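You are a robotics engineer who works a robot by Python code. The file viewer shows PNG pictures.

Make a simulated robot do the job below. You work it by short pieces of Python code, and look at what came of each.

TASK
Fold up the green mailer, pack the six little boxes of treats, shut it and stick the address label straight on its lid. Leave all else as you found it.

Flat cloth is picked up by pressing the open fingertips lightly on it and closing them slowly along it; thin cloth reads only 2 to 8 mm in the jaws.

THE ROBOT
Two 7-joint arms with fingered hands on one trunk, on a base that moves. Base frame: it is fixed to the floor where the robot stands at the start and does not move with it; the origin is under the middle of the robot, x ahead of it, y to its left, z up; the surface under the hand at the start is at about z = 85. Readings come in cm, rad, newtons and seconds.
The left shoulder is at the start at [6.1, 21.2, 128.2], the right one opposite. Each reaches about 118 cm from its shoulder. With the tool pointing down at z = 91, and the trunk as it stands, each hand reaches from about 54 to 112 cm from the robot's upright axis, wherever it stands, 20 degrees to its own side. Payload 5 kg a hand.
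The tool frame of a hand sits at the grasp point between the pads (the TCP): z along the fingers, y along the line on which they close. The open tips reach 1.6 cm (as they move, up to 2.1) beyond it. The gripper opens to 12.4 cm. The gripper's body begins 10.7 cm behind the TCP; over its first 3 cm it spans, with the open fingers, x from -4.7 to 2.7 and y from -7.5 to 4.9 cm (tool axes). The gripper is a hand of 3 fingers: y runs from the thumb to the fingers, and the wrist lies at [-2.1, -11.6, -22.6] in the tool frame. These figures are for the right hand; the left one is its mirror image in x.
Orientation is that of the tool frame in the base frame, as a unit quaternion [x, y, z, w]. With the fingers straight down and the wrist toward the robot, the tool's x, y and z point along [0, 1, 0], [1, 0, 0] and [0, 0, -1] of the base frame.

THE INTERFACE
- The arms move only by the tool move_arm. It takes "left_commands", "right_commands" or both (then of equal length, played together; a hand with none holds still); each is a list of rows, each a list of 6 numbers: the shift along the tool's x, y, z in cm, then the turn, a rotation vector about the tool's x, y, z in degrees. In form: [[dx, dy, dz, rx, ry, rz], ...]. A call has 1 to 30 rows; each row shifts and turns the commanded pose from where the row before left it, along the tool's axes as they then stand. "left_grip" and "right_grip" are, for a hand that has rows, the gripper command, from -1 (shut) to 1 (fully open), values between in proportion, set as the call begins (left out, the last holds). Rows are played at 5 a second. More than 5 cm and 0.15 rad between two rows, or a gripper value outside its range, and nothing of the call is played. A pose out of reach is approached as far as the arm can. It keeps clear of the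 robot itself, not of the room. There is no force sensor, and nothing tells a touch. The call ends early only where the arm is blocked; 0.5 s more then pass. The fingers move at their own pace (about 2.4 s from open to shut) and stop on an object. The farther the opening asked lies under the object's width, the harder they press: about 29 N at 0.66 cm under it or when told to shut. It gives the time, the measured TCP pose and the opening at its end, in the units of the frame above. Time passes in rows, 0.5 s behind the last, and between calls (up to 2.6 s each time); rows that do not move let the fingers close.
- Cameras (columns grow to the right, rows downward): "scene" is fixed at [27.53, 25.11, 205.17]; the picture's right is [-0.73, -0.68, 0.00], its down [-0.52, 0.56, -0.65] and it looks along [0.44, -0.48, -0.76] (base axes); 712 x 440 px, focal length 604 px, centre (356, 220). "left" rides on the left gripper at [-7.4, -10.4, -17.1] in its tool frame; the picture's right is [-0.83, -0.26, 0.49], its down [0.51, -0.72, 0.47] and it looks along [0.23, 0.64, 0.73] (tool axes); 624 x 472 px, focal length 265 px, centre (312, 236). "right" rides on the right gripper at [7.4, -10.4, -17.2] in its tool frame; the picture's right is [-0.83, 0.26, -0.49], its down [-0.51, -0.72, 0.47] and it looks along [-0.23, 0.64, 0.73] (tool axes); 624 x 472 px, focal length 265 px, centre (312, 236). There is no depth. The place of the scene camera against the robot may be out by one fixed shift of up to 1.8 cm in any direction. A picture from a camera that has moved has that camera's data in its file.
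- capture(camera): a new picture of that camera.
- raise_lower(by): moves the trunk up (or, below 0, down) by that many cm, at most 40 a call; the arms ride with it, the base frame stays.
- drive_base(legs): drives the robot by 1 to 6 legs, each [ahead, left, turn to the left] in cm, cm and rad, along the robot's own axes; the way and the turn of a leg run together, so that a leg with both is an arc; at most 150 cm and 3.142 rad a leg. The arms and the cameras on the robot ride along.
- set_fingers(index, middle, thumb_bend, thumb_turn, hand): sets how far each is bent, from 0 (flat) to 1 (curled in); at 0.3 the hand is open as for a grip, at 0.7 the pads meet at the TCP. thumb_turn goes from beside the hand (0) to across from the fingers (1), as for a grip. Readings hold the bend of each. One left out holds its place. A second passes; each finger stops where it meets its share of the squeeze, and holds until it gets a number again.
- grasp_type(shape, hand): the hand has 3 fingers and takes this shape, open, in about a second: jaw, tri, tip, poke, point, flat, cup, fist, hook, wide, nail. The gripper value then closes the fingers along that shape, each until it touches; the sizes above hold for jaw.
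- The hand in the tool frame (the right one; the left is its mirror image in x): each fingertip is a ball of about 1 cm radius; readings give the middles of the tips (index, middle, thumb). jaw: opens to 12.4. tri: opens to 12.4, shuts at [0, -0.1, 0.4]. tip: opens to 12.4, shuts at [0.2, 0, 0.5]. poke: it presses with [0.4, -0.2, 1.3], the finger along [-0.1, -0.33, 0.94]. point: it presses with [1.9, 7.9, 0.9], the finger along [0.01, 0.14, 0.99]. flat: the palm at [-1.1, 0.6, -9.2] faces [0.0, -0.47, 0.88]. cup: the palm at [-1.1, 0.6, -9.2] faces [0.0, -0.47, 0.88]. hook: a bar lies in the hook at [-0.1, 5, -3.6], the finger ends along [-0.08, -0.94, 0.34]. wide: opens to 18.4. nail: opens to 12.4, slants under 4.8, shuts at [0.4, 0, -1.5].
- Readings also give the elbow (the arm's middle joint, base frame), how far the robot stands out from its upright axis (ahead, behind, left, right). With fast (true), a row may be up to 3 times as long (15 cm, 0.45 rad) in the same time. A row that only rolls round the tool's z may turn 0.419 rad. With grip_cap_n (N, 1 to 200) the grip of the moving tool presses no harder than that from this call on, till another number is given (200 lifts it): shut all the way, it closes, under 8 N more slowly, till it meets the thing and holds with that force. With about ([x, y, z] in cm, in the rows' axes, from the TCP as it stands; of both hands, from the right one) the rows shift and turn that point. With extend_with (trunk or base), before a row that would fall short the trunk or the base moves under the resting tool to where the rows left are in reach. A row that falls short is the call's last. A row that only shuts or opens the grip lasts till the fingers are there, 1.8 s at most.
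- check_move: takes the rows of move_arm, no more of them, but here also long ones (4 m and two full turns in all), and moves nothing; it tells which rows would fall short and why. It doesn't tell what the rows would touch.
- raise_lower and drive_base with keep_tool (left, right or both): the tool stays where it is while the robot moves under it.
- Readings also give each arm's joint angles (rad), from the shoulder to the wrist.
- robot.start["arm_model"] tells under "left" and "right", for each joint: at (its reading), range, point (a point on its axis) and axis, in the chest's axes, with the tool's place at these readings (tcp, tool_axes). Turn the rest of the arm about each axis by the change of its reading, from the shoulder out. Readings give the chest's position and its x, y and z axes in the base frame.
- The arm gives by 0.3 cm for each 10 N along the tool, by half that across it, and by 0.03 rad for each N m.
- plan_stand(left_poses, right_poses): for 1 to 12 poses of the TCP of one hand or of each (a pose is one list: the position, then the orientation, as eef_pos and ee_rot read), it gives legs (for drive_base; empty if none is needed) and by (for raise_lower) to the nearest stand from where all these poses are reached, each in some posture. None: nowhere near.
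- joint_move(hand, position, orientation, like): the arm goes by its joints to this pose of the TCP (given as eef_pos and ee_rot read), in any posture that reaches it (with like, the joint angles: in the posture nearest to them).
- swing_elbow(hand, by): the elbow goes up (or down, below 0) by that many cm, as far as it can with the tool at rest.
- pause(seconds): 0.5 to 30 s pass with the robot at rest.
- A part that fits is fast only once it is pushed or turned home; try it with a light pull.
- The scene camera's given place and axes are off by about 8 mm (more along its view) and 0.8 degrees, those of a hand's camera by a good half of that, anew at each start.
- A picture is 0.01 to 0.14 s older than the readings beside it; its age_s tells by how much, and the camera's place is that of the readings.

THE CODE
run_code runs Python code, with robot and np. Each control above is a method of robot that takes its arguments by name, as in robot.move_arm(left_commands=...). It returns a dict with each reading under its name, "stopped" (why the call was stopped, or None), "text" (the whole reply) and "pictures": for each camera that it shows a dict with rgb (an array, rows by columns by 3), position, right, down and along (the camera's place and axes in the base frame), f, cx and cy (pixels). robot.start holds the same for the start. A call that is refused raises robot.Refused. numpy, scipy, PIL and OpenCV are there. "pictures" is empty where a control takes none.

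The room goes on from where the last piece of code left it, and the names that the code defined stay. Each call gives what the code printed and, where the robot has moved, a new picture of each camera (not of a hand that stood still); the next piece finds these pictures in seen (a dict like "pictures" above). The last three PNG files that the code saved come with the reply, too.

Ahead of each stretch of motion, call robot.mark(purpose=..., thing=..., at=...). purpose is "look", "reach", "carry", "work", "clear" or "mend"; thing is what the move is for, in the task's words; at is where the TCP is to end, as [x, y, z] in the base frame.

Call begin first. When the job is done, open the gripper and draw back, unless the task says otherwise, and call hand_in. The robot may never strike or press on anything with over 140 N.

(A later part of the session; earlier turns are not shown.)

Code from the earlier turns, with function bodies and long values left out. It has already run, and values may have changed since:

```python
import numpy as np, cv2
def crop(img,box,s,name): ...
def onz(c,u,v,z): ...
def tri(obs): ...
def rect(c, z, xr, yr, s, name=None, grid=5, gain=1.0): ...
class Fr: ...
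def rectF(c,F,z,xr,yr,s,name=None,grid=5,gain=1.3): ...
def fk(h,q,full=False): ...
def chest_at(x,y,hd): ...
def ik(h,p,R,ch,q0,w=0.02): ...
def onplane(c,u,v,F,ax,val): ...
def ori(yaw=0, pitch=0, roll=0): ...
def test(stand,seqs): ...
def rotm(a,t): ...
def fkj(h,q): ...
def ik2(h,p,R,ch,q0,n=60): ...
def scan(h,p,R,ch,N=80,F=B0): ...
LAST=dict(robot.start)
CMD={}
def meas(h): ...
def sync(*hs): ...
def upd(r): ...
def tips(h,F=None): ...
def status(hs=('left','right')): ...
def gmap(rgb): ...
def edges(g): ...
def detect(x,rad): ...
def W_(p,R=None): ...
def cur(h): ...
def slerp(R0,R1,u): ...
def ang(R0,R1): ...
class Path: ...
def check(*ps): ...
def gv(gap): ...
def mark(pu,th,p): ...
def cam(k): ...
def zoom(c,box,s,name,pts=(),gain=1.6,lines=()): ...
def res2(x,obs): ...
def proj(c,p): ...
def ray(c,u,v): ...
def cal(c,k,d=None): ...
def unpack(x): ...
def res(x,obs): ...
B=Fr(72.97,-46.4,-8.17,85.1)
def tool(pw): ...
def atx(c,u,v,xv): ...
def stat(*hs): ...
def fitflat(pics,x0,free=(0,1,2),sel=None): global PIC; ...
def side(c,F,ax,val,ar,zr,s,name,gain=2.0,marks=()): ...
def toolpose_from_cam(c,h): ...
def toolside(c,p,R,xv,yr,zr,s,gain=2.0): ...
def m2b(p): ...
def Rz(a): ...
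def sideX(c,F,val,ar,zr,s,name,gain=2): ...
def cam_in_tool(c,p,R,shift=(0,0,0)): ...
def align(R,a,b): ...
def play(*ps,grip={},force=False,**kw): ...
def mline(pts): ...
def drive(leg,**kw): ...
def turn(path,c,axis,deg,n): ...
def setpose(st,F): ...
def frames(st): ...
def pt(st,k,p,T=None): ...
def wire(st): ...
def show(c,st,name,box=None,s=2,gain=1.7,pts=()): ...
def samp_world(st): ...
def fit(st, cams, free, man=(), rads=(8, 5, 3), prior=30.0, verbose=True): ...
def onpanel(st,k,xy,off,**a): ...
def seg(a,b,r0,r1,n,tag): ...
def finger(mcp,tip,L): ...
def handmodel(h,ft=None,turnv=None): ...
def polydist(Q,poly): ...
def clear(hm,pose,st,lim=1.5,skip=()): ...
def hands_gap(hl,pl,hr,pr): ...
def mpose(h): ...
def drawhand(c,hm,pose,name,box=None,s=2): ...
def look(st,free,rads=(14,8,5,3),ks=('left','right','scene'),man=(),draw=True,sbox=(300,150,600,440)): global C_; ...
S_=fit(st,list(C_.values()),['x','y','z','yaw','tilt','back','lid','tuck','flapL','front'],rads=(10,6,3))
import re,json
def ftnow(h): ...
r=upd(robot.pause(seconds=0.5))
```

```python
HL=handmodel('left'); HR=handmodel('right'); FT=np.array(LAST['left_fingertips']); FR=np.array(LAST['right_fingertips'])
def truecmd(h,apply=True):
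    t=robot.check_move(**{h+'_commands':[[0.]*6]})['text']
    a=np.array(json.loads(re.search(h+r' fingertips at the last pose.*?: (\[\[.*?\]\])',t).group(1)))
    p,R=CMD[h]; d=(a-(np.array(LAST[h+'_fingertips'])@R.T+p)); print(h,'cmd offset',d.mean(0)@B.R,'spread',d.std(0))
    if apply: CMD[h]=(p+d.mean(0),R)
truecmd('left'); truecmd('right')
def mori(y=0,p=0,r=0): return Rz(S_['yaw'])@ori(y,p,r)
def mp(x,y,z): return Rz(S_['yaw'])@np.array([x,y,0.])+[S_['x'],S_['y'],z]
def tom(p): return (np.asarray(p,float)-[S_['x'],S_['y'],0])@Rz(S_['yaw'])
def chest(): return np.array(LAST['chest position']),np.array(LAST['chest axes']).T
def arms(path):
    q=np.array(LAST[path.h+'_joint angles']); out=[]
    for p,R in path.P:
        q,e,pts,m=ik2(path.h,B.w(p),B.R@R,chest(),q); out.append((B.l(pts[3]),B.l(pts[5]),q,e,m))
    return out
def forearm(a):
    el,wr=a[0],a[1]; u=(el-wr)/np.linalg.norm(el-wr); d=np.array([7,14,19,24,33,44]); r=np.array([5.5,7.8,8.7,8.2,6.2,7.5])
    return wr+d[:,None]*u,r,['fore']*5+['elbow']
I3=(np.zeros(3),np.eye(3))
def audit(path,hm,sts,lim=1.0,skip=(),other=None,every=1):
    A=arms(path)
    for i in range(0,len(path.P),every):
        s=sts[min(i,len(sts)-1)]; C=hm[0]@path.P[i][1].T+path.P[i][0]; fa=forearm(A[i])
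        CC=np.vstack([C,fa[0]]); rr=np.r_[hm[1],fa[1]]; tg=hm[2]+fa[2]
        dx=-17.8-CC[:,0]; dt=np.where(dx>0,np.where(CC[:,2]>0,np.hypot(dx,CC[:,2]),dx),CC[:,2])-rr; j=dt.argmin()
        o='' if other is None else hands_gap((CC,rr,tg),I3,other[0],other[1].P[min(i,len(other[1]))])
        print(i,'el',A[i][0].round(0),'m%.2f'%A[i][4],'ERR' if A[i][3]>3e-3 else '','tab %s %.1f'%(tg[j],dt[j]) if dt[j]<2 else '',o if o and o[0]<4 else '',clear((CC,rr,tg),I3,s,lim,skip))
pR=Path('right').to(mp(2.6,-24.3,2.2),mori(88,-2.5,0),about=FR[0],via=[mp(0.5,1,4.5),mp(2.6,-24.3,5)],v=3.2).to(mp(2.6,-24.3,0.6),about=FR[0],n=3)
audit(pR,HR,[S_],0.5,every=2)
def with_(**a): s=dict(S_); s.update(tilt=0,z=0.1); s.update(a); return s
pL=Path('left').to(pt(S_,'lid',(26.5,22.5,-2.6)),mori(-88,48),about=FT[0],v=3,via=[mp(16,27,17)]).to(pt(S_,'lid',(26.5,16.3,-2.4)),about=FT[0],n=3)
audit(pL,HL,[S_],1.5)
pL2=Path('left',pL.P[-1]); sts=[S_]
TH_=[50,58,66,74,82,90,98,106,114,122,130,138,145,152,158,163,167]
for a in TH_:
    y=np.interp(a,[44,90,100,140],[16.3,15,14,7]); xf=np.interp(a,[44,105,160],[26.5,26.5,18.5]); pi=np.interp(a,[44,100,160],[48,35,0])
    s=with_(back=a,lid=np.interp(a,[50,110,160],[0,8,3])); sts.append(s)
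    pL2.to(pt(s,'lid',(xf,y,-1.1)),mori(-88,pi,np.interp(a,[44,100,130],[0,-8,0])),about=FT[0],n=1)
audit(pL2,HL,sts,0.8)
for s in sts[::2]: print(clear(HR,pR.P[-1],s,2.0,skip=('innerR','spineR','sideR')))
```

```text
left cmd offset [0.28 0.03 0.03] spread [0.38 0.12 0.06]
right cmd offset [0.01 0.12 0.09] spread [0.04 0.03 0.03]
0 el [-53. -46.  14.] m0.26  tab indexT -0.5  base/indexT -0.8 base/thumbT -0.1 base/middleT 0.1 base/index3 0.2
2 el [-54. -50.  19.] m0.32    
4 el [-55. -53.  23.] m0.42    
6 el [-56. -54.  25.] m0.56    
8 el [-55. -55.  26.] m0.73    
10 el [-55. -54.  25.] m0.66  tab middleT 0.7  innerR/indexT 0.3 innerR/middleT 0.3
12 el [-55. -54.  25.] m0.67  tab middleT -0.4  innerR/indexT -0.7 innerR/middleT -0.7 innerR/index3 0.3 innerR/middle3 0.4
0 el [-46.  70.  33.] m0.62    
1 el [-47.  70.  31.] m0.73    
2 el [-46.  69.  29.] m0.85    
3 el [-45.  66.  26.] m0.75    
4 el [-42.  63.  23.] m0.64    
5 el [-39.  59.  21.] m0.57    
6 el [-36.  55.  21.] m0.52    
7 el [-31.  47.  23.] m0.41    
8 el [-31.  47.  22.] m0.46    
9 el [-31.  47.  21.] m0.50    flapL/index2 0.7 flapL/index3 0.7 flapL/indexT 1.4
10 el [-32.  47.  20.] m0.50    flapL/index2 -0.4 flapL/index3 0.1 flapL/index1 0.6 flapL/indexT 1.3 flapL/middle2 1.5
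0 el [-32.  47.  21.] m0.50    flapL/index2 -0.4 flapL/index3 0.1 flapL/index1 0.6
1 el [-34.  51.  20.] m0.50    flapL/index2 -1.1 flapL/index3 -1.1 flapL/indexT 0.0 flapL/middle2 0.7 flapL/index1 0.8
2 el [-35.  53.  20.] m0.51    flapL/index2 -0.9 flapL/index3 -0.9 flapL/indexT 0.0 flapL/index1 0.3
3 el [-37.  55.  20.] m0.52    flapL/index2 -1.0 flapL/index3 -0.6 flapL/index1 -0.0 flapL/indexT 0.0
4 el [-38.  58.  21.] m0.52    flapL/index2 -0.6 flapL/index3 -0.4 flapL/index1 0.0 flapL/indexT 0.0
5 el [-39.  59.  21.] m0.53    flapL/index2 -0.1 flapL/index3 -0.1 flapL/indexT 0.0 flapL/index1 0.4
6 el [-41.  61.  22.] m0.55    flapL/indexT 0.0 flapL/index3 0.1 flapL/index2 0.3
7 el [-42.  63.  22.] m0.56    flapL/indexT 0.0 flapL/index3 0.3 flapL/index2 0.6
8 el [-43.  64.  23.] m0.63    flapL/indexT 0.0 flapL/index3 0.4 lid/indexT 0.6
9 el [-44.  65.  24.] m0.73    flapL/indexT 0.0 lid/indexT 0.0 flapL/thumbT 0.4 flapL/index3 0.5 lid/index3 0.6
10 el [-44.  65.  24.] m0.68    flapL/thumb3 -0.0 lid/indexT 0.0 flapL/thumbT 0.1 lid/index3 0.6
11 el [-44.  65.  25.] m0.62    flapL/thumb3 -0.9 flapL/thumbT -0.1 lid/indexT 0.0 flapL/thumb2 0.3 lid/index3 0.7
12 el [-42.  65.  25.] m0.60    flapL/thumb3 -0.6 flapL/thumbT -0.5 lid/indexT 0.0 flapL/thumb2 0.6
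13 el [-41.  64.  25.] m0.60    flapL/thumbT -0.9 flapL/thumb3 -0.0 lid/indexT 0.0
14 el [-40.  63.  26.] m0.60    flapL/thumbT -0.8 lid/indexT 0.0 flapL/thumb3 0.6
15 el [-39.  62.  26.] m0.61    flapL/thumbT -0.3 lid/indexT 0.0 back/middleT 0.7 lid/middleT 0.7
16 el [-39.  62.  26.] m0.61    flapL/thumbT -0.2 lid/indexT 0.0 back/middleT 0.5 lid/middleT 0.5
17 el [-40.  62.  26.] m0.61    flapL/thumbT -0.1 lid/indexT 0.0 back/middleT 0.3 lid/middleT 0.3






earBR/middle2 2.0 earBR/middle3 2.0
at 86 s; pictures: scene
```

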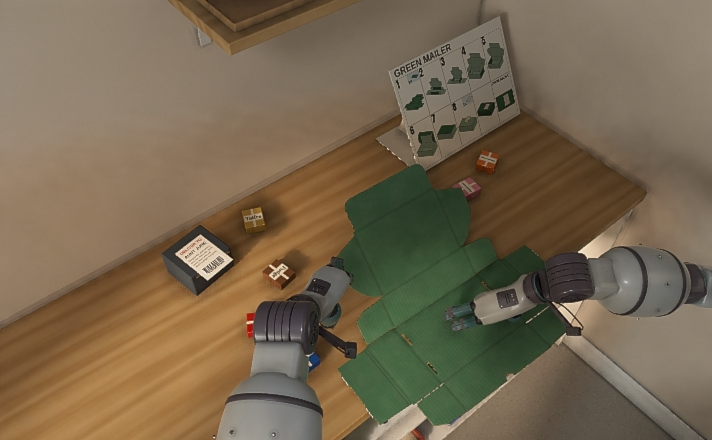

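```python
def truecmd(h,apply=True):
    t=robot.check_move(**{h+'_commands':[[0.]*6]})['text']
    a=np.array(json.loads(re.search(h+r' fingertips at the last pose.*?: (\[\[.*?\]\])',t).group(1)))
    p,R=CMD[h]; d=(a-(np.array(LAST[h+'_fingertips'])@R.T+p))[:2]; print(h,'cmd offset',d.mean(0)@B.R,'spread',d.std(0))
    if apply: CMD[h]=(p+d.mean(0),R)
truecmd('left'); FT[2]=ftnow('left')[2]; print(FT); HL=handmodel('left',FT)
pL=Path('left').to(pt(S_,'lid',(26.5,22.5,-3.0)),mori(-88,56,-12),about=FT[0],v=3,via=[mp(16,27,17)]).to(pt(S_,'lid',(26.5,16.3,-2.4)),about=FT[0],n=3)
audit(pL,HL,[S_],1.5,every=2)
pL2=Path('left',pL.P[-1]); sts=[S_]
for a in TH_:
    y=np.interp(a,[44,90,105,140],[16.3,15.5,14.5,7]); xf=np.interp(a,[44,105,160],[26.5,26.5,18.7]); pi=np.interp(a,[44,130,160],[56,3,-5])
    s=with_(back=a,lid=np.interp(a,[50,110,160],[0,8,3])); sts.append(s)
    pL2.to(pt(s,'lid',(xf,y,-1.1)),mori(-88,pi,np.interp(a,[44,110,150],[-12,-12,0])),about=FT[0],n=1)
audit(pL2,HL,sts,0.6)
check(pL,pR)
mark('reach','back wall and lid of the green mailer',pL.P[-1][0])
r=play(pL,pR); stat()
st=look(S_,['x','y','z','yaw','tilt','back','lid','tuck','flapL'],rads=(10,6,3))
```

```text
left cmd offset [-0.26 -0.12 -0.04] spread [0.04 0.02 0.  ]
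[[-0.87  7.05  0.37]
 [ 1.64  7.13  0.49]
 [ 0.12 -1.2   0.32]]
0 el [-46.  70.  33.] m0.61    
2 el [-46.  69.  29.] m0.83    
4 el [-43.  65.  24.] m0.64    
6 el [-37.  57.  21.] m0.51    
8 el [-26.  41.  27.] m0.16 ERR   
10 el [-26.  38.  28.] m0.19 ERR tab wrist 1.5  
12 el [-25.  36.  28.] m0.20 ERR tab wrist 1.8  flapL/index2 0.5 flapL/index3 0.6 flapL/index1 1.3 flapL/indexT 1.3
0 el [-29.  42.  22.] m0.00 ERR tab wrist 1.8  flapL/index2 0.5 flapL/index3 0.6
1 el [-28.   8.  49.] m0.00 ERR   flapL/index2 -0.7 flapL/index3 -0.7 flapL/indexT 0.0
2 el [-32.   8.  62.] m0.00 ERR   flapL/index2 -0.7 flapL/index3 -0.5 flapL/indexT 0.0 flapL/index1 0.4
3 el [-29.   8.  53.] m0.00 ERR   flapL/index2 -0.5 flapL/index3 -0.3 flapL/indexT 0.0 flapL/index1 0.4
4 el [-28.   8.  47.] m0.00 ERR   flapL/index2 -0.1 flapL/index3 -0.1 flapL/indexT 0.0 flapL/index1 0.6
5 el [-28.   8.  40.] m0.00 ERR   tuck/fore -2.0 flapL/indexT 0.0 flapL/index3 0.1 flapL/index2 0.2
6 el [-31.   8.  27.] m0.00 ERR   lid/fore -8.5 tuck/fore -3.7 flapL/indexT 0.0 flapL/index3 0.2 flapL/index2 0.5
7 el [-114.    9.   45.] m0.00 ERR   flapL/indexT 0.0 flapL/index3 0.4
8 el [-28.   8.  35.] m0.00 ERR   tuck/fore -1.4 flapL/indexT 0.0 flapL/index3 0.6
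9 el [-113.    9.   45.] m0.00 ERR   flapL/indexT 0.0 lid/indexT 0.3
10 el [-114.    9.   45.] m0.00 ERR   flapL/thumbT -0.1 lid/indexT 0.0 flapL/indexT 0.3
11 el [-31.   8.  25.] m0.00 ERR   tuck/elbow -3.4 tuck/fore -2.0 lid/fore -1.8 lid/indexT 0.0 flapL/thumbT 0.1
12 el [-105.    8.   18.] m0.00 ERR   lid/indexT 0.0 flapL/thumbT 0.3
13 el [-56.  11.   1.] m0.00 ERR   lid/indexT 0.0 flapL/thumbT 0.5
14 el [-48.   8.  80.] m0.00 ERR   lid/indexT 0.0
15 el [-48.   8.  80.] m0.00 ERR   lid/indexT 0.0
16 el [-48.   8.  80.] m0.00 ERR   lid/indexT 0.0 back/middleT 0.5 lid/middleT 0.5
17 el [-48.   8.  80.] m0.00 ERR   lid/indexT 0.0 back/middleT 0.3 lid/middleT 0.3
12 rows; left hand would fall short: row 9 (row 9: the arm is stretched; short by 2.7 cm and 0.122 rad; the last pose is in reach with the trunk moved by -5.0 cm; with extend_with the robot looks for a place from which the rows are in reach)
left fingertips at the last pose, as now bent (base frame): [[83.6, -32.0, 96.4], [85.8, -33.0, 96.1], [85.1, -27.6, 89.4]]
right fingertips at the last pose, as now bent (base frame): [[55.8, -67.9, 85.7], [58.4, -67.6, 85.7], [53.6, -81.4, 86.7]]
Traceback (most recent call last):
  File "code49", line 18, in <module>
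    r=play(pL,pR); stat()
  File "code29", line 9, in play
    if 'every row is in reach' not in t and not force: raise RuntimeError(t[:500])
                                                       ^^^^^^^^^^^^^^^^^^^^^^^^^^^
RuntimeError: left hand would fall short: row 9 (row 9: the arm is stretched; short by 2.7 cm and 0.122 rad; the last pose is in reach with the trunk moved by -5.0 cm; with extend_with the robot looks for a place from which the rows are in reach)
left fingertips at the last pose, as now bent (base frame): [[83.6, -32.0, 96.4], [85.8, -33.0, 96.1], [85.1, -27.6, 89.4]]
right fingertips at the last pose, as now bent (base frame): [[55.8, -67.9, 85.7], [58.4, -67.6, 85.7], [53.6, -81.4, 86.7]]
at 91 s; pictures: scene
```

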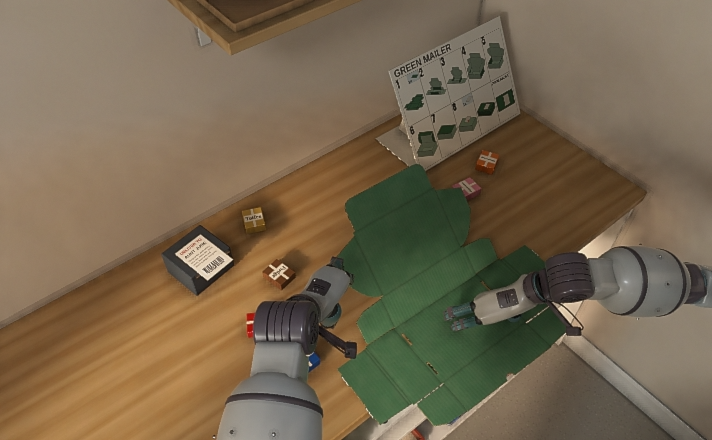

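```python
def lori(y,p,lean=0,r=0): return Rz(S_['yaw'])@rotm([0,-1,0],np.radians(lean))@ori(y,p,r)
pL=Path('left').to(pt(S_,'lid',(26.5,22.5,-3.0)),lori(-84,48,-14),about=FT[0],v=3,via=[mp(16,27,17)]).to(pt(S_,'lid',(26.5,16.3,-2.5)),about=FT[0],n=3)
audit(pL,HL,[S_],1.5,every=2)
pL2=Path('left',pL.P[-1]); sts=[S_]
for a in TH_:
    y=np.interp(a,[44,90,105,140],[16.3,15.5,14.5,7]); xf=np.interp(a,[44,105,160],[26.5,26.5,18.9]); pi=np.interp(a,[44,130,160],[48,2,-5])
    s=with_(back=a,lid=np.interp(a,[50,110,160],[0,8,3])); sts.append(s)
    pL2.to(pt(s,'lid',(xf,y,-1.1)),lori(np.interp(a,[44,90],[-84,-90]),pi,np.interp(a,[44,110,150],[-14,-6,0])),about=FT[0],n=1)
audit(pL2,HL,sts,0.6)
check(pL,pR)
```

```text
0 el [-46.  70.  33.] m0.61    
2 el [-46.  69.  29.] m0.85    
4 el [-42.  64.  24.] m0.66    
6 el [-37.  56.  21.] m0.52    
8 el [-33.  50.  21.] m0.48    
10 el [-33.  49.  20.] m0.49    flapL/index2 -0.1 flapL/index3 0.4 flapL/index1 0.6 flapL/indexT 1.4
0 el [-33.  49.  20.] m0.47    flapL/index2 -0.1 flapL/index3 0.4
1 el [-35.  53.  20.] m0.50    flapL/index2 -0.9 flapL/index3 -0.9 flapL/indexT 0.0 flapL/index1 0.6
2 el [-36.  55.  21.] m0.53    flapL/index2 -1.1 flapL/index3 -0.7 flapL/indexT 0.0 flapL/index1 0.3
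3 el [-36.  57.  23.] m0.57    flapL/index2 -0.8 flapL/index3 -0.5 flapL/indexT 0.0 flapL/index1 0.3
4 el [-37.  59.  24.] m0.61    flapL/index2 -0.4 flapL/index3 -0.2 flapL/indexT 0.0 flapL/index1 0.5
5 el [-38.  61.  25.] m0.65    flapL/index3 0.0 flapL/indexT 0.0 flapL/index2 0.1
6 el [-39.  62.  27.] m0.70    flapL/indexT 0.0 flapL/index3 0.2 flapL/index2 0.4
7 el [-40.  64.  28.] m0.75    flapL/indexT 0.0 flapL/index3 0.3
8 el [-41.  65.  28.] m0.77    flapL/indexT 0.0 flapL/index3 0.5
9 el [-41.  65.  29.] m0.73    flapL/indexT 0.0 lid/indexT 0.3
10 el [-40.  64.  29.] m0.67    lid/indexT 0.0 flapL/thumbT 0.2 flapL/indexT 0.3
11 el [-39.  63.  29.] m0.63    lid/indexT 0.0 flapL/thumbT 0.4
12 el [-38.  62.  28.] m0.61    lid/indexT 0.0 flapL/thumbT 0.5
13 el [-38.  62.  28.] m0.60    lid/indexT 0.0
14 el [-38.  62.  28.] m0.60    lid/indexT 0.0
15 el [-37.  61.  27.] m0.61    lid/indexT 0.0
16 el [-38.  61.  27.] m0.61    lid/indexT 0.0 lid/middleT 0.5 back/middleT 0.6
17 el [-38.  61.  27.] m0.61    lid/indexT 0.0 lid/middleT 0.3 back/middleT 0.4
12 rows; every row is in reach
left fingertips at the last pose, as now bent (base frame): [[83.7, -32.1, 96.3], [86.0, -32.4, 95.7], [83.5, -26.2, 90.2]]
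right fingertips at the last pose, as now bent (base frame): [[55.8, -67.9, 85.7], [58.4, -67.6, 85.7], [53.6, -81.4, 86.7]]
at 93 s; pictures: scene
```

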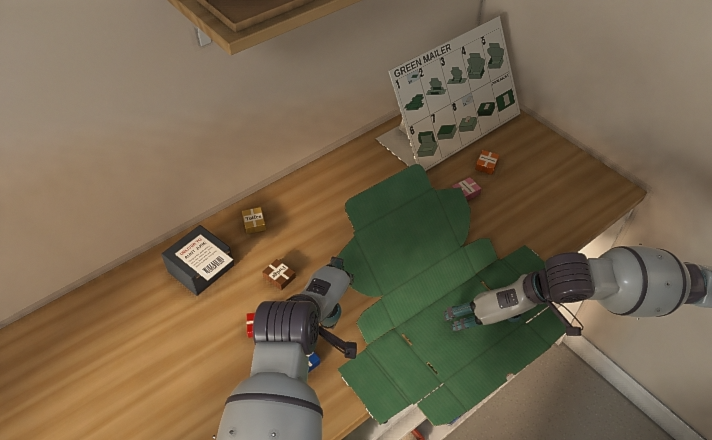

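```python
mark('reach','back wall and lid of the green mailer',pL.P[-1][0])
r=play(pL,pR); stat('right')
def sub(path,i,j): q=Path(path.h,path.P[i]); q.P=path.P[i:j+1]; return q
mark('work','back wall and lid of the green mailer',pL2.P[-1][0])
r=play(sub(pL2,0,9)); stat()
st=look(sts[9],['x','y','z','yaw','tilt','rollx','back','lid','tuck','flapL'],rads=(14,8,5,3))
```

```text
right tcp [-13.5  -30.     1.95] dev [0.17 0.12 0.53] rot dev [ 1.24 -0.59  0.14] gap 11.82 [0.3, 0.31, 0.33, 0.97]
   tips [[-13.7, -22.86, 1.4], [-11.43, -23.04, 1.29], [-14.12, -37.31, 1.91]] elbow [-55. -54.  24.] q [ 0.96  1.09 -0.62  1.67  1.74 -1.34 -1.18]
left tcp [-12.69  20.04  14.89] dev [-0.11 -0.04  0.16] rot dev [-0.34 -0.31 -0.09] gap 7.17 [0.3, 0.3, 0.69, 1.0]
   tips [[-14.02, 12.92, 16.09], [-11.46, 12.83, 15.64], [-12.7, 21.26, 14.31]] elbow [-41.  65.  28.] q [ 1.45  0.87 -1.04  1.8   1.94 -1.22 -0.84]
right tcp [-13.53 -29.91   1.89] dev [0.15 0.21 0.47] rot dev [ 1.36 -0.7   0.02] gap 11.87 [0.3, 0.29, 0.33, 0.97]
   tips [[-13.71, -22.76, 1.36], [-11.35, -22.75, 1.31], [-14.16, -37.21, 1.83]] elbow [-55. -54.  24.] q [ 0.96  1.09 -0.62  1.68  1.74 -1.33 -1.18]
243 pts, med res 0.50; x -17.26(0.0), y 0.82(0.0), z 0.02(0.0), yaw 2.35(0.1), tilt -0.53(0.3), rollx 0.38(0.1), back 103.25(0.5), lid 11.73(0.7), tuck 2.24(30.0), flapL 1.17(0.8)
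at 101 s; pictures: scene, right, left, a.png, b.png, c.png
```

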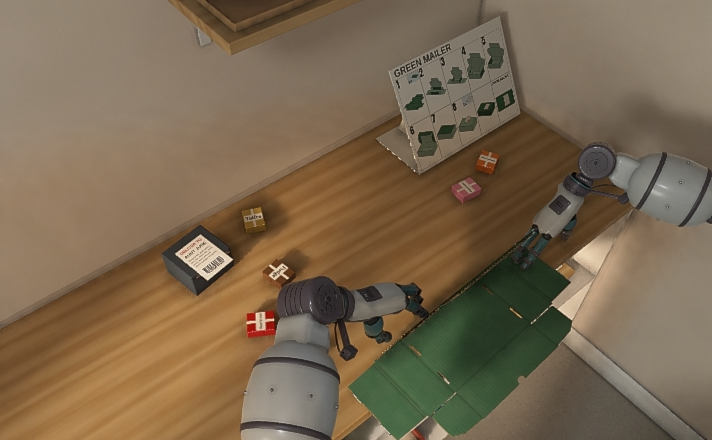

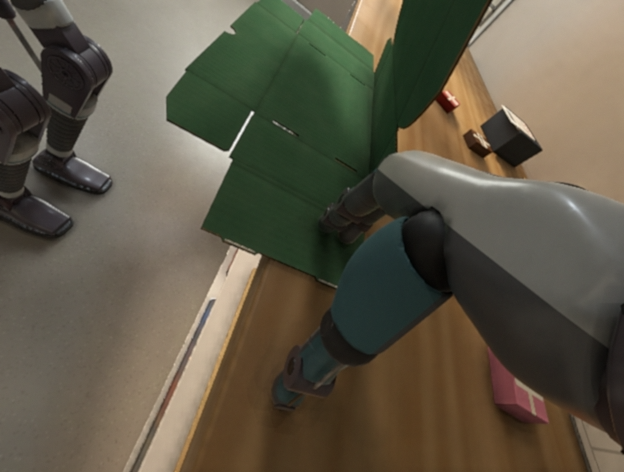

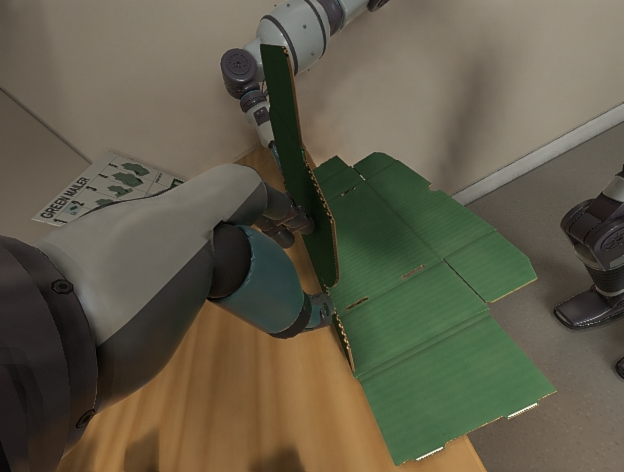

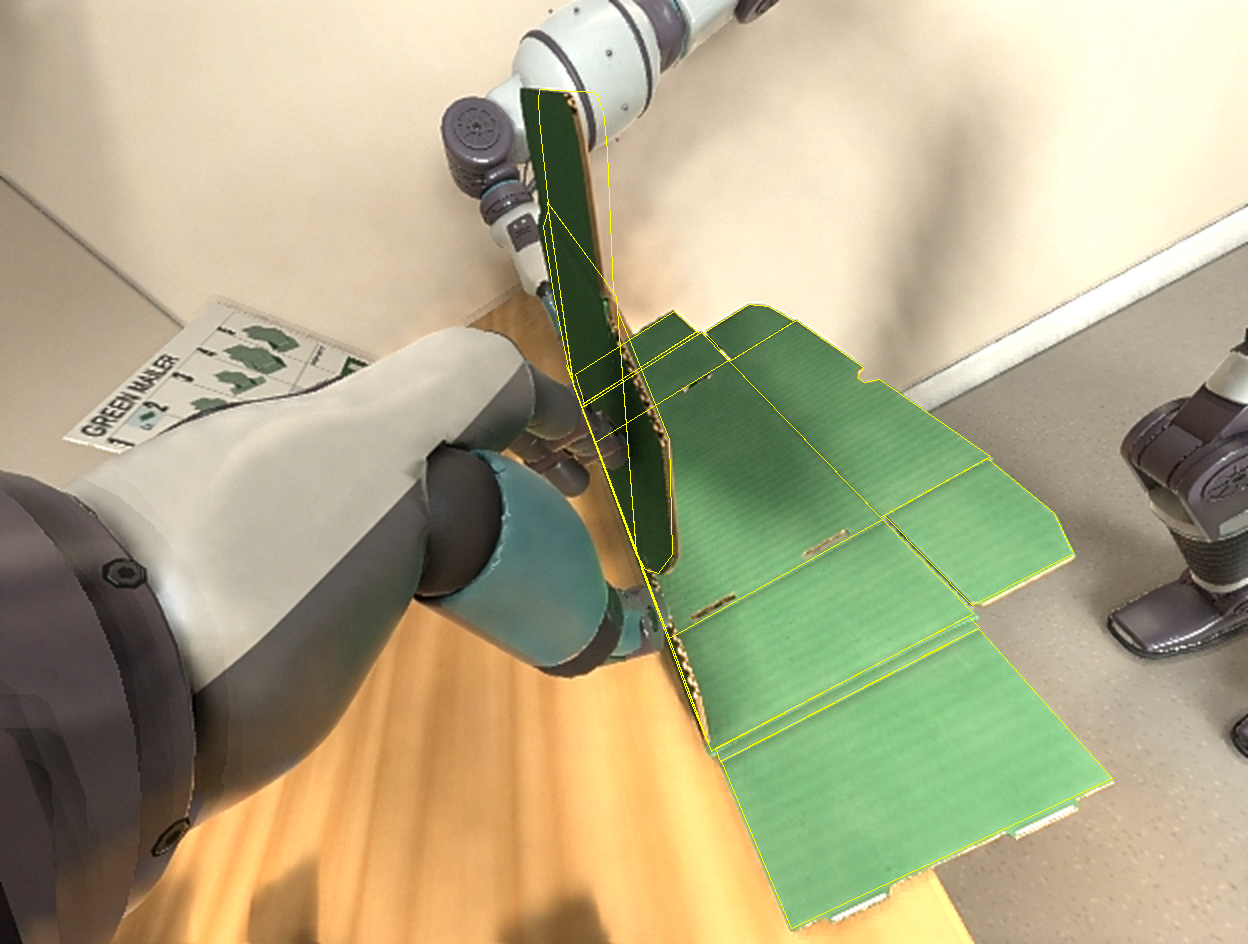

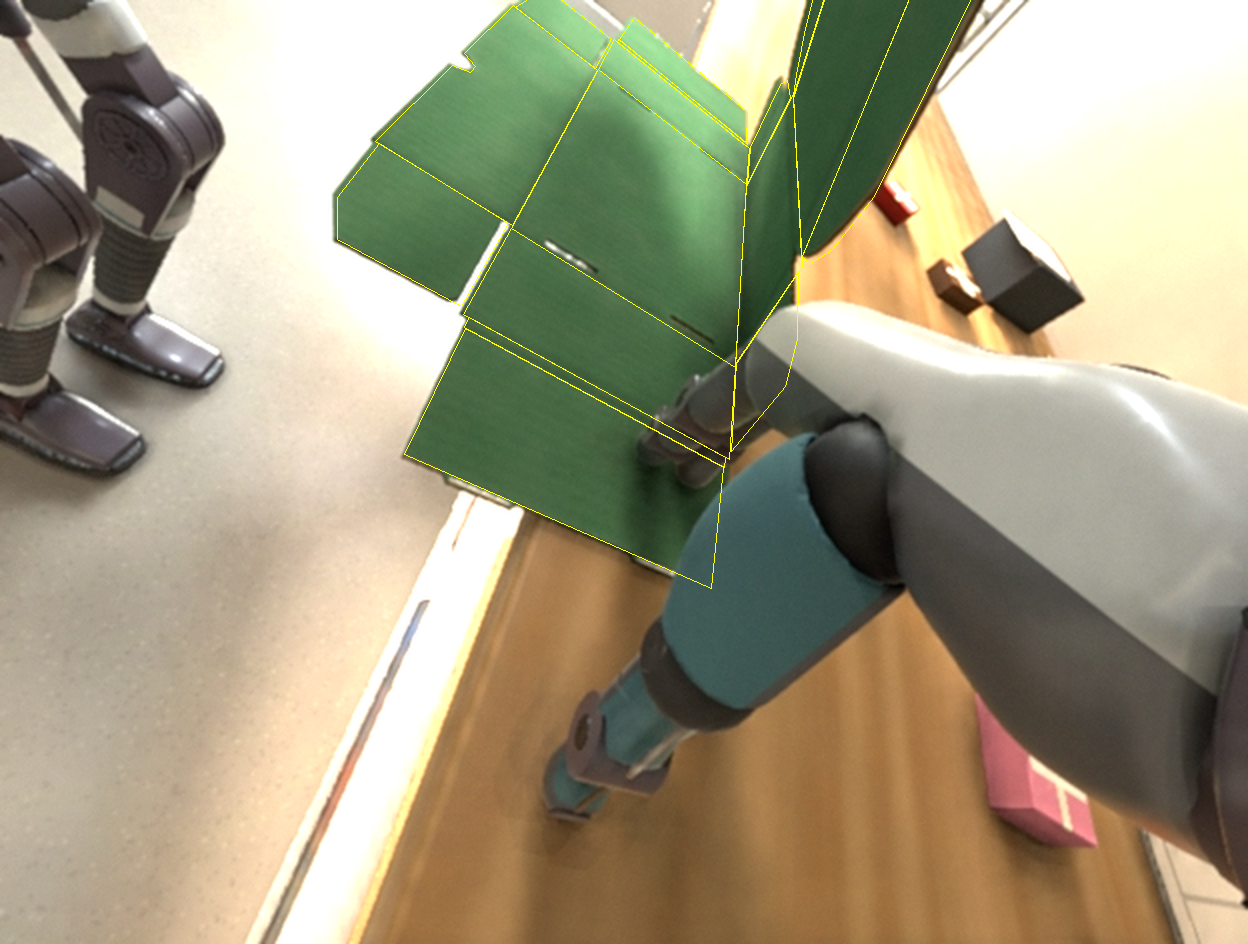

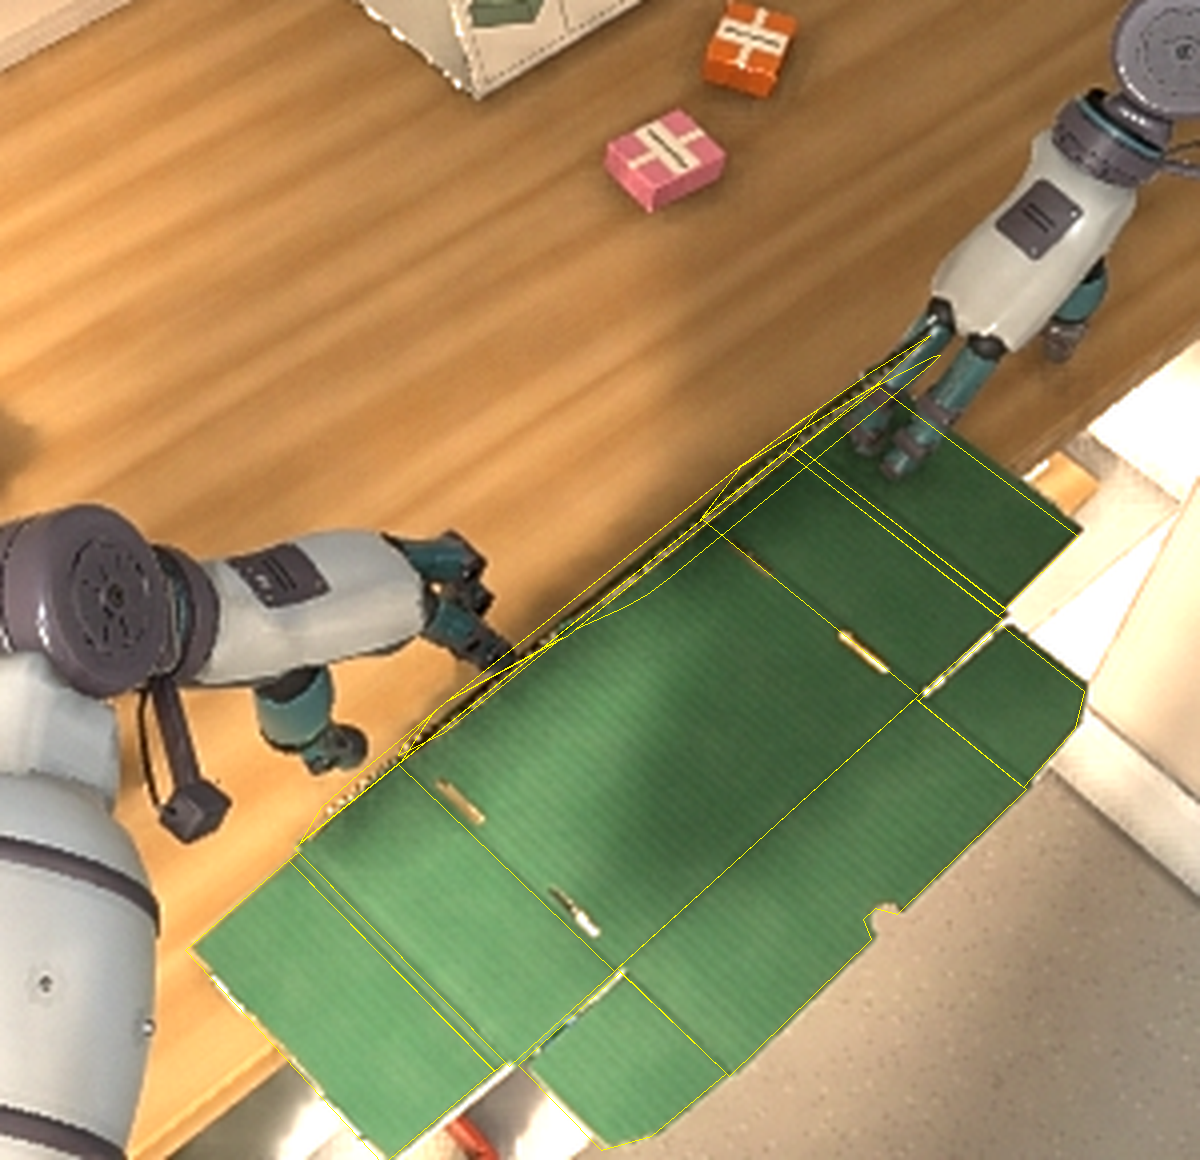

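```python
st=fit(dict(st,lid=8,back=105),list(C_.values()),['x','y','z','yaw','tilt','rollx','back','lid','flapL'],man=[(C_['left'],'tuck',(38.55,10.65),(285,47)),(C_['left'],'lid',(32,11.7),(304,150))],rads=(5,3))
S_=dict(st,rollx=0,tilt=0,z=0.1,flapL=0,tuck=2); print(pt(S_,'lid',(26.5,12,-1.1)),tips('left')[0])
pR=Path('right').by([0,0,-0.35],n=2)
pL=Path('left'); sts=[S_]
for a,y,xf,pi,ln,lid in [(105,10,26.5,8,-8,8),(105,7,26.5,2,-8,8),(106,4,26.5,0,-8,8),(108,1,26.5,0,-7,8),(112,-2,26.5,0,-6,8),(120,-3,26,0,-3,8),(128,-3,25,-1,0,7),(136,-3,23.5,-2,0,6),(143,-3,22,-3,0,5),(150,-3,20.5,-4,0,4),(156,-3,19.5,-5,0,3),(161,-3,19,-5,0,3),(165,-3,18.9,-5,0,3)]:
    s=with_(back=a,lid=lid); sts.append(s); pL.to(pt(s,'lid',(xf,y,-1.1)),lori(-90,pi,ln),about=FT[0],n=1)
audit(pL,HL,sts,0.8,other=(HR,pR))
print(clear(HR,pR.P[-1],sts[-1],2.0,skip=('innerR','spineR','sideR')))
check(pL,pR)
```

```text
234 pts, med res 0.56; x -17.27(0.0), y 0.78(0.0), z 0.09(0.0), yaw 2.35(0.1), tilt -0.14(0.3), rollx 0.31(0.1), back 107.63(0.5), lid 3.39(0.8), flapL 1.17(30.0)
[-14.73  12.89  17.78] [-14.02  12.92  16.09]
0 el [-40.  65.  28.] m0.72    flapL/indexT 0.3 lid/indexT 0.3 flapL/index3 0.7 lid/index3 0.8
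1 el [-40.  64.  29.] m0.65    lid/indexT 0.0 flapL/thumbT 0.3 lid/index3 0.5
2 el [-36.  62.  30.] m0.66    lid/indexT 0.0 lid/index3 0.5 flapL/thumbT 0.7
3 el [-34.  59.  31.] m0.66    lid/indexT 0.0 lid/index3 0.5
4 el [-33.  58.  31.] m0.65    lid/indexT 0.0 lid/index3 0.5
5 el [-32.  56.  30.] m0.62    lid/indexT 0.0 lid/index3 0.6
6 el [-32.  56.  29.] m0.55    lid/indexT 0.0 lid/index3 0.7 lid/thumbT 0.8
7 el [-33.  57.  29.] m0.49    lid/indexT 0.0 lid/index3 0.7
8 el [-33.  57.  28.] m0.49    lid/indexT 0.0
9 el [-33.  56.  27.] m0.51    lid/indexT 0.0
10 el [-33.  56.  27.] m0.53    lid/indexT 0.0
11 el [-33.  55.  26.] m0.55    lid/indexT 0.0
12 el [-33.  55.  26.] m0.55    lid/indexT 0.0 lid/middleT 0.6 back/middleT 0.7
13 el [-33.  55.  26.] m0.56    lid/indexT 0.0 lid/middleT 0.4 back/middleT 0.5

13 rows; every row is in reach
left fingertips at the last pose, as now bent (base frame): [[53.3, -46.2, 89.0], [55.9, -46.3, 88.8], [55.3, -37.7, 89.7]]
right fingertips at the last pose, as now bent (base frame): [[56.0, -67.2, 85.5], [58.4, -67.5, 85.5], [53.6, -81.3, 86.3]]
at 101 s; pictures: scene
```

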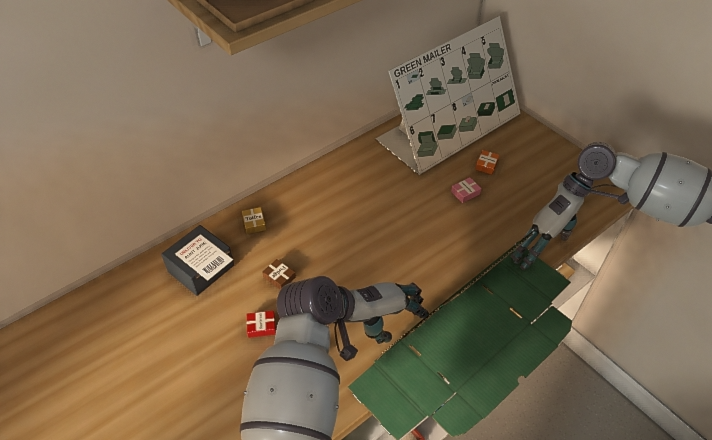

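```python
mark('work','back wall and lid of the green mailer',pL.P[-1][0])
r=play(sub(pL,0,9),pR); stat()
st=look(sts[9],['x','y','z','yaw','tilt','rollx','back','lid','tuck'],rads=(14,8,5,3))
```

```text
left tcp [-19.42   4.69   9.88] dev [-0.24 -0.04  0.2 ] rot dev [-0.82 -0.04  0.2 ] gap 7.32 [0.29, 0.3, 0.69, 1.0]
   tips [[-20.18, -2.72, 9.29], [-17.59, -2.39, 9.13], [-19.5, 6.01, 9.59]] elbow [-34.  56.  27.] q [ 1.53  0.65 -1.27  2.01  1.42 -1.14 -0.27]
right tcp [-13.63 -29.78   1.86] dev [0.05 0.34 0.79] rot dev [ 1.94 -0.8   0.14] gap 11.83 [0.3, 0.3, 0.33, 0.97]
   tips [[-13.82, -22.63, 1.4], [-11.42, -22.66, 1.38], [-14.24, -37.08, 1.72]] elbow [-55. -54.  24.] q [ 0.96  1.09 -0.61  1.67  1.75 -1.33 -1.19]
219 pts, med res 0.48; x -17.59(0.0), y 0.43(0.0), z 0.30(0.0), yaw 3.18(0.1), tilt 1.31(0.3), rollx 0.15(0.1), back 129.11(0.4), lid 28.06(0.6), tuck -7.96(1.5)
at 104 s; pictures: scene, left, a.png, b.png, c.png
```

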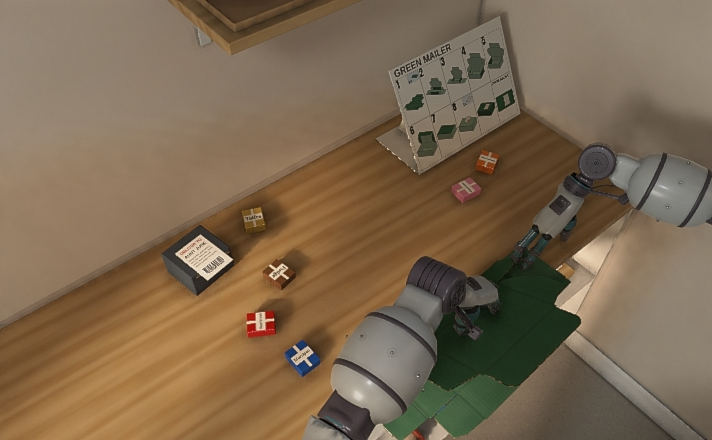

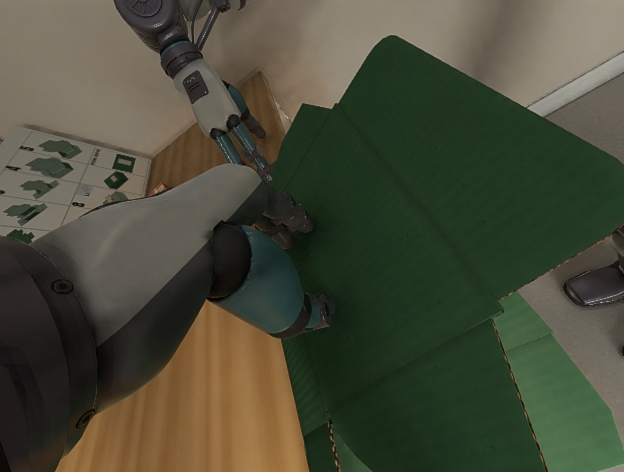

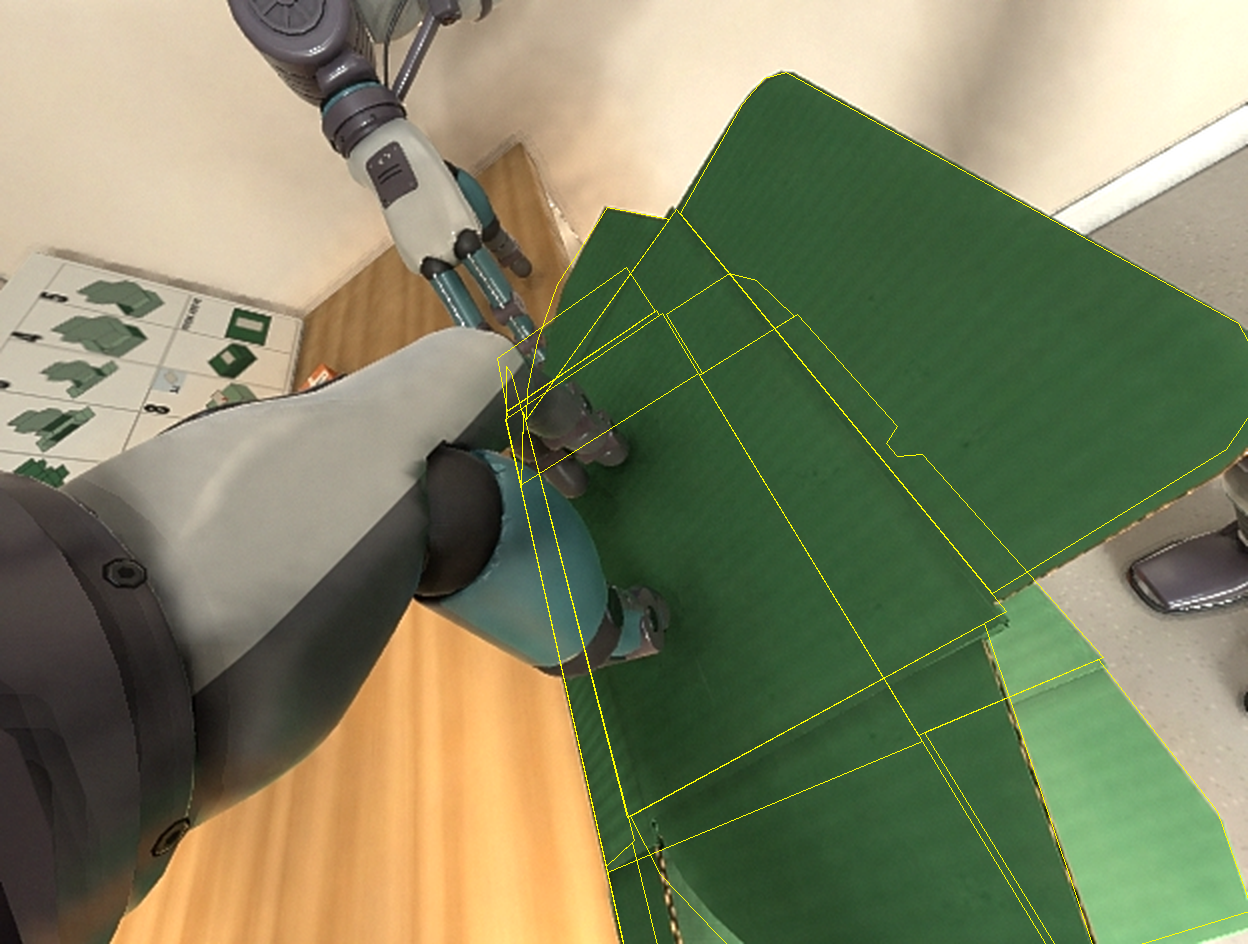

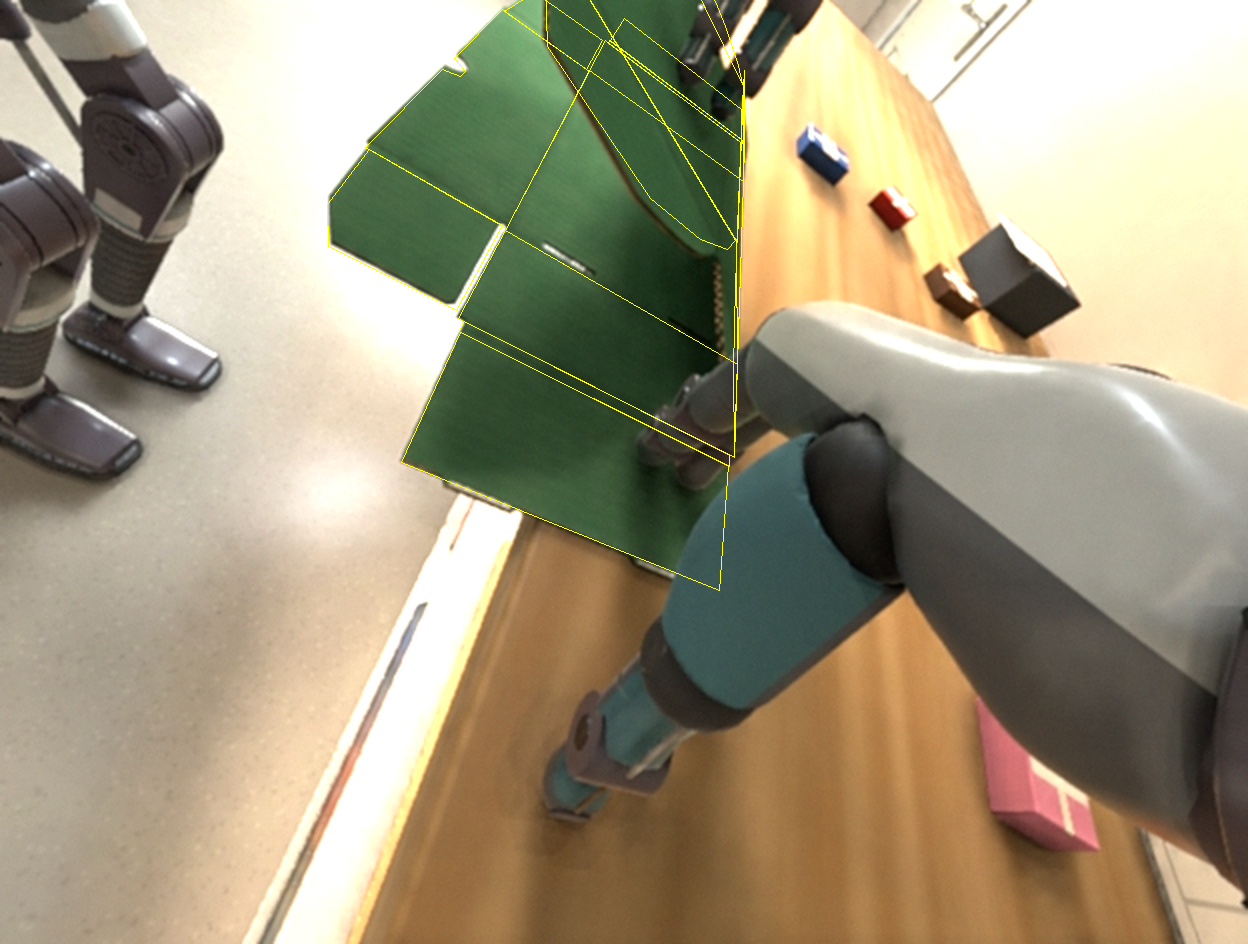

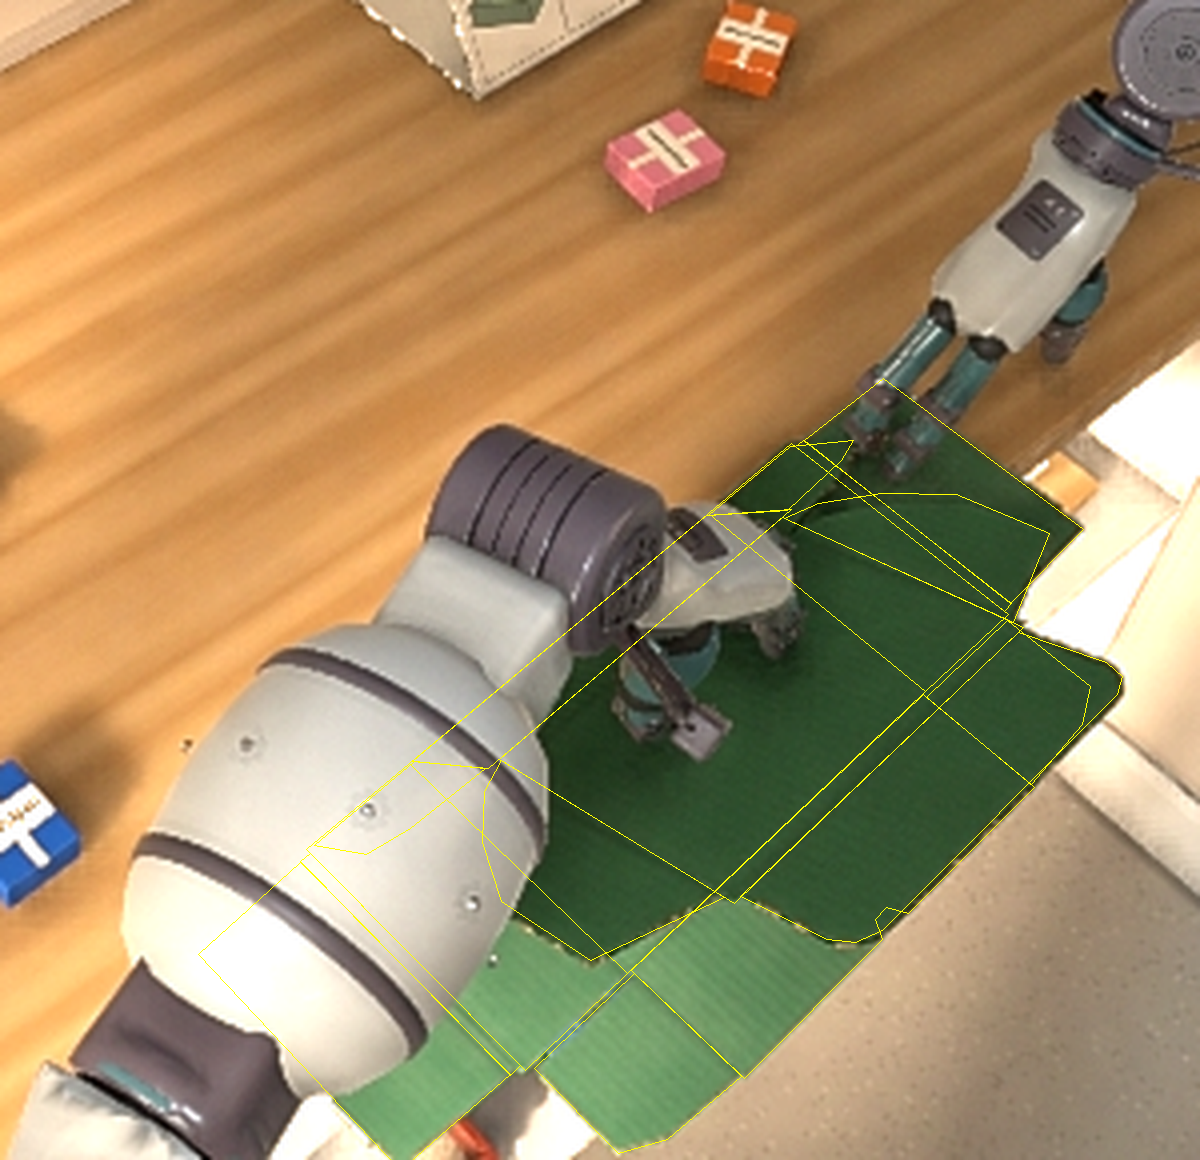

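```python
st=fit(dict(st,back=140,lid=8,tuck=0),list(C_.values()),['x','y','z','yaw','tilt','back','lid','tuck','flapL','flapR'],man=[(C_['left'],'lid',(16.05,11.7),(327,410)),(C_['right'],'lid',(16.05,-11.7),(357.5,128.5)),(C_['left'],'lid',(32,11.7),(504,312)),(C_['left'],'lid',(32,-11.7),(336.5,103.5))],rads=(0,5,3))
S_=dict(st,rollx=0,tilt=0,z=0.1,flapL=0,flapR=0,tuck=2); print(clear(HL,mpose('left'),st))
pL=Path('left'); sts=[S_]
for a,y,xf,pi,ln,lid in [(148,-3,20.8,-4,0,5),(154,-3,19.6,-5,0,4),(159,-3,19,-5,0,3),(163,-3,18.9,-5,0,3),(166.5,-3,18.9,-5,0,3)]:
    s=with_(back=a,lid=lid); sts.append(s); pL.to(pt(s,'lid',(xf,y,-1.1)),lori(-90,pi,ln),about=FT[0],n=1)
r=play(pL); stat()
st=look(sts[-1],['x','y','z','yaw','tilt','rollx','back','lid','tuck'],rads=(10,5,3))
```

```text
211 pts, med res 0.41; x -17.41(0.0), y 0.68(0.0), z 0.01(0.0), yaw 3.05(0.1), tilt 0.01(0.3), back 137.99(0.4), lid 14.19(0.5), tuck 1.99(0.9), flapL 0.00(30.0), flapR -0.87(0.6)
lid/indexT 0.1 lid/thumbT 0.8 lid/index3 1.0 lid/middleT 1.1
left tcp [-19.5    4.32   6.  ] dev [-0.62 -0.27  1.47] rot dev [-4.17 -1.62 -1.37] gap 7.2 [0.29, 0.31, 0.69, 1.0]
   tips [[-20.38, -3.04, 5.58], [-17.47, -2.65, 5.46], [-19.55, 5.64, 5.68]] elbow [-35.  56.  25.] q [ 1.49  0.66 -1.31  1.99  1.37 -1.07 -0.32]
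right tcp [-13.8  -29.79   1.83] dev [-0.12  0.33  0.76] rot dev [ 1.71 -0.93 -0.33] gap 11.79 [0.3, 0.3, 0.33, 0.97]
   tips [[-13.93, -22.65, 1.34], [-11.49, -22.86, 1.31], [-14.47, -37.09, 1.72]] elbow [-55. -54.  24.] q [ 0.96  1.09 -0.61  1.67  1.74 -1.33 -1.19]
163 pts, med res 0.83; x -17.27(0.0), y 0.68(0.0), z 0.07(0.0), yaw 3.04(0.1), tilt 0.30(0.5), rollx 0.08(0.1), back 171.20(1.4), lid 3.65(2.4), tuck -33.59(2.1)
at 107 s; pictures: scene, left, a.png, b.png, c.png
```

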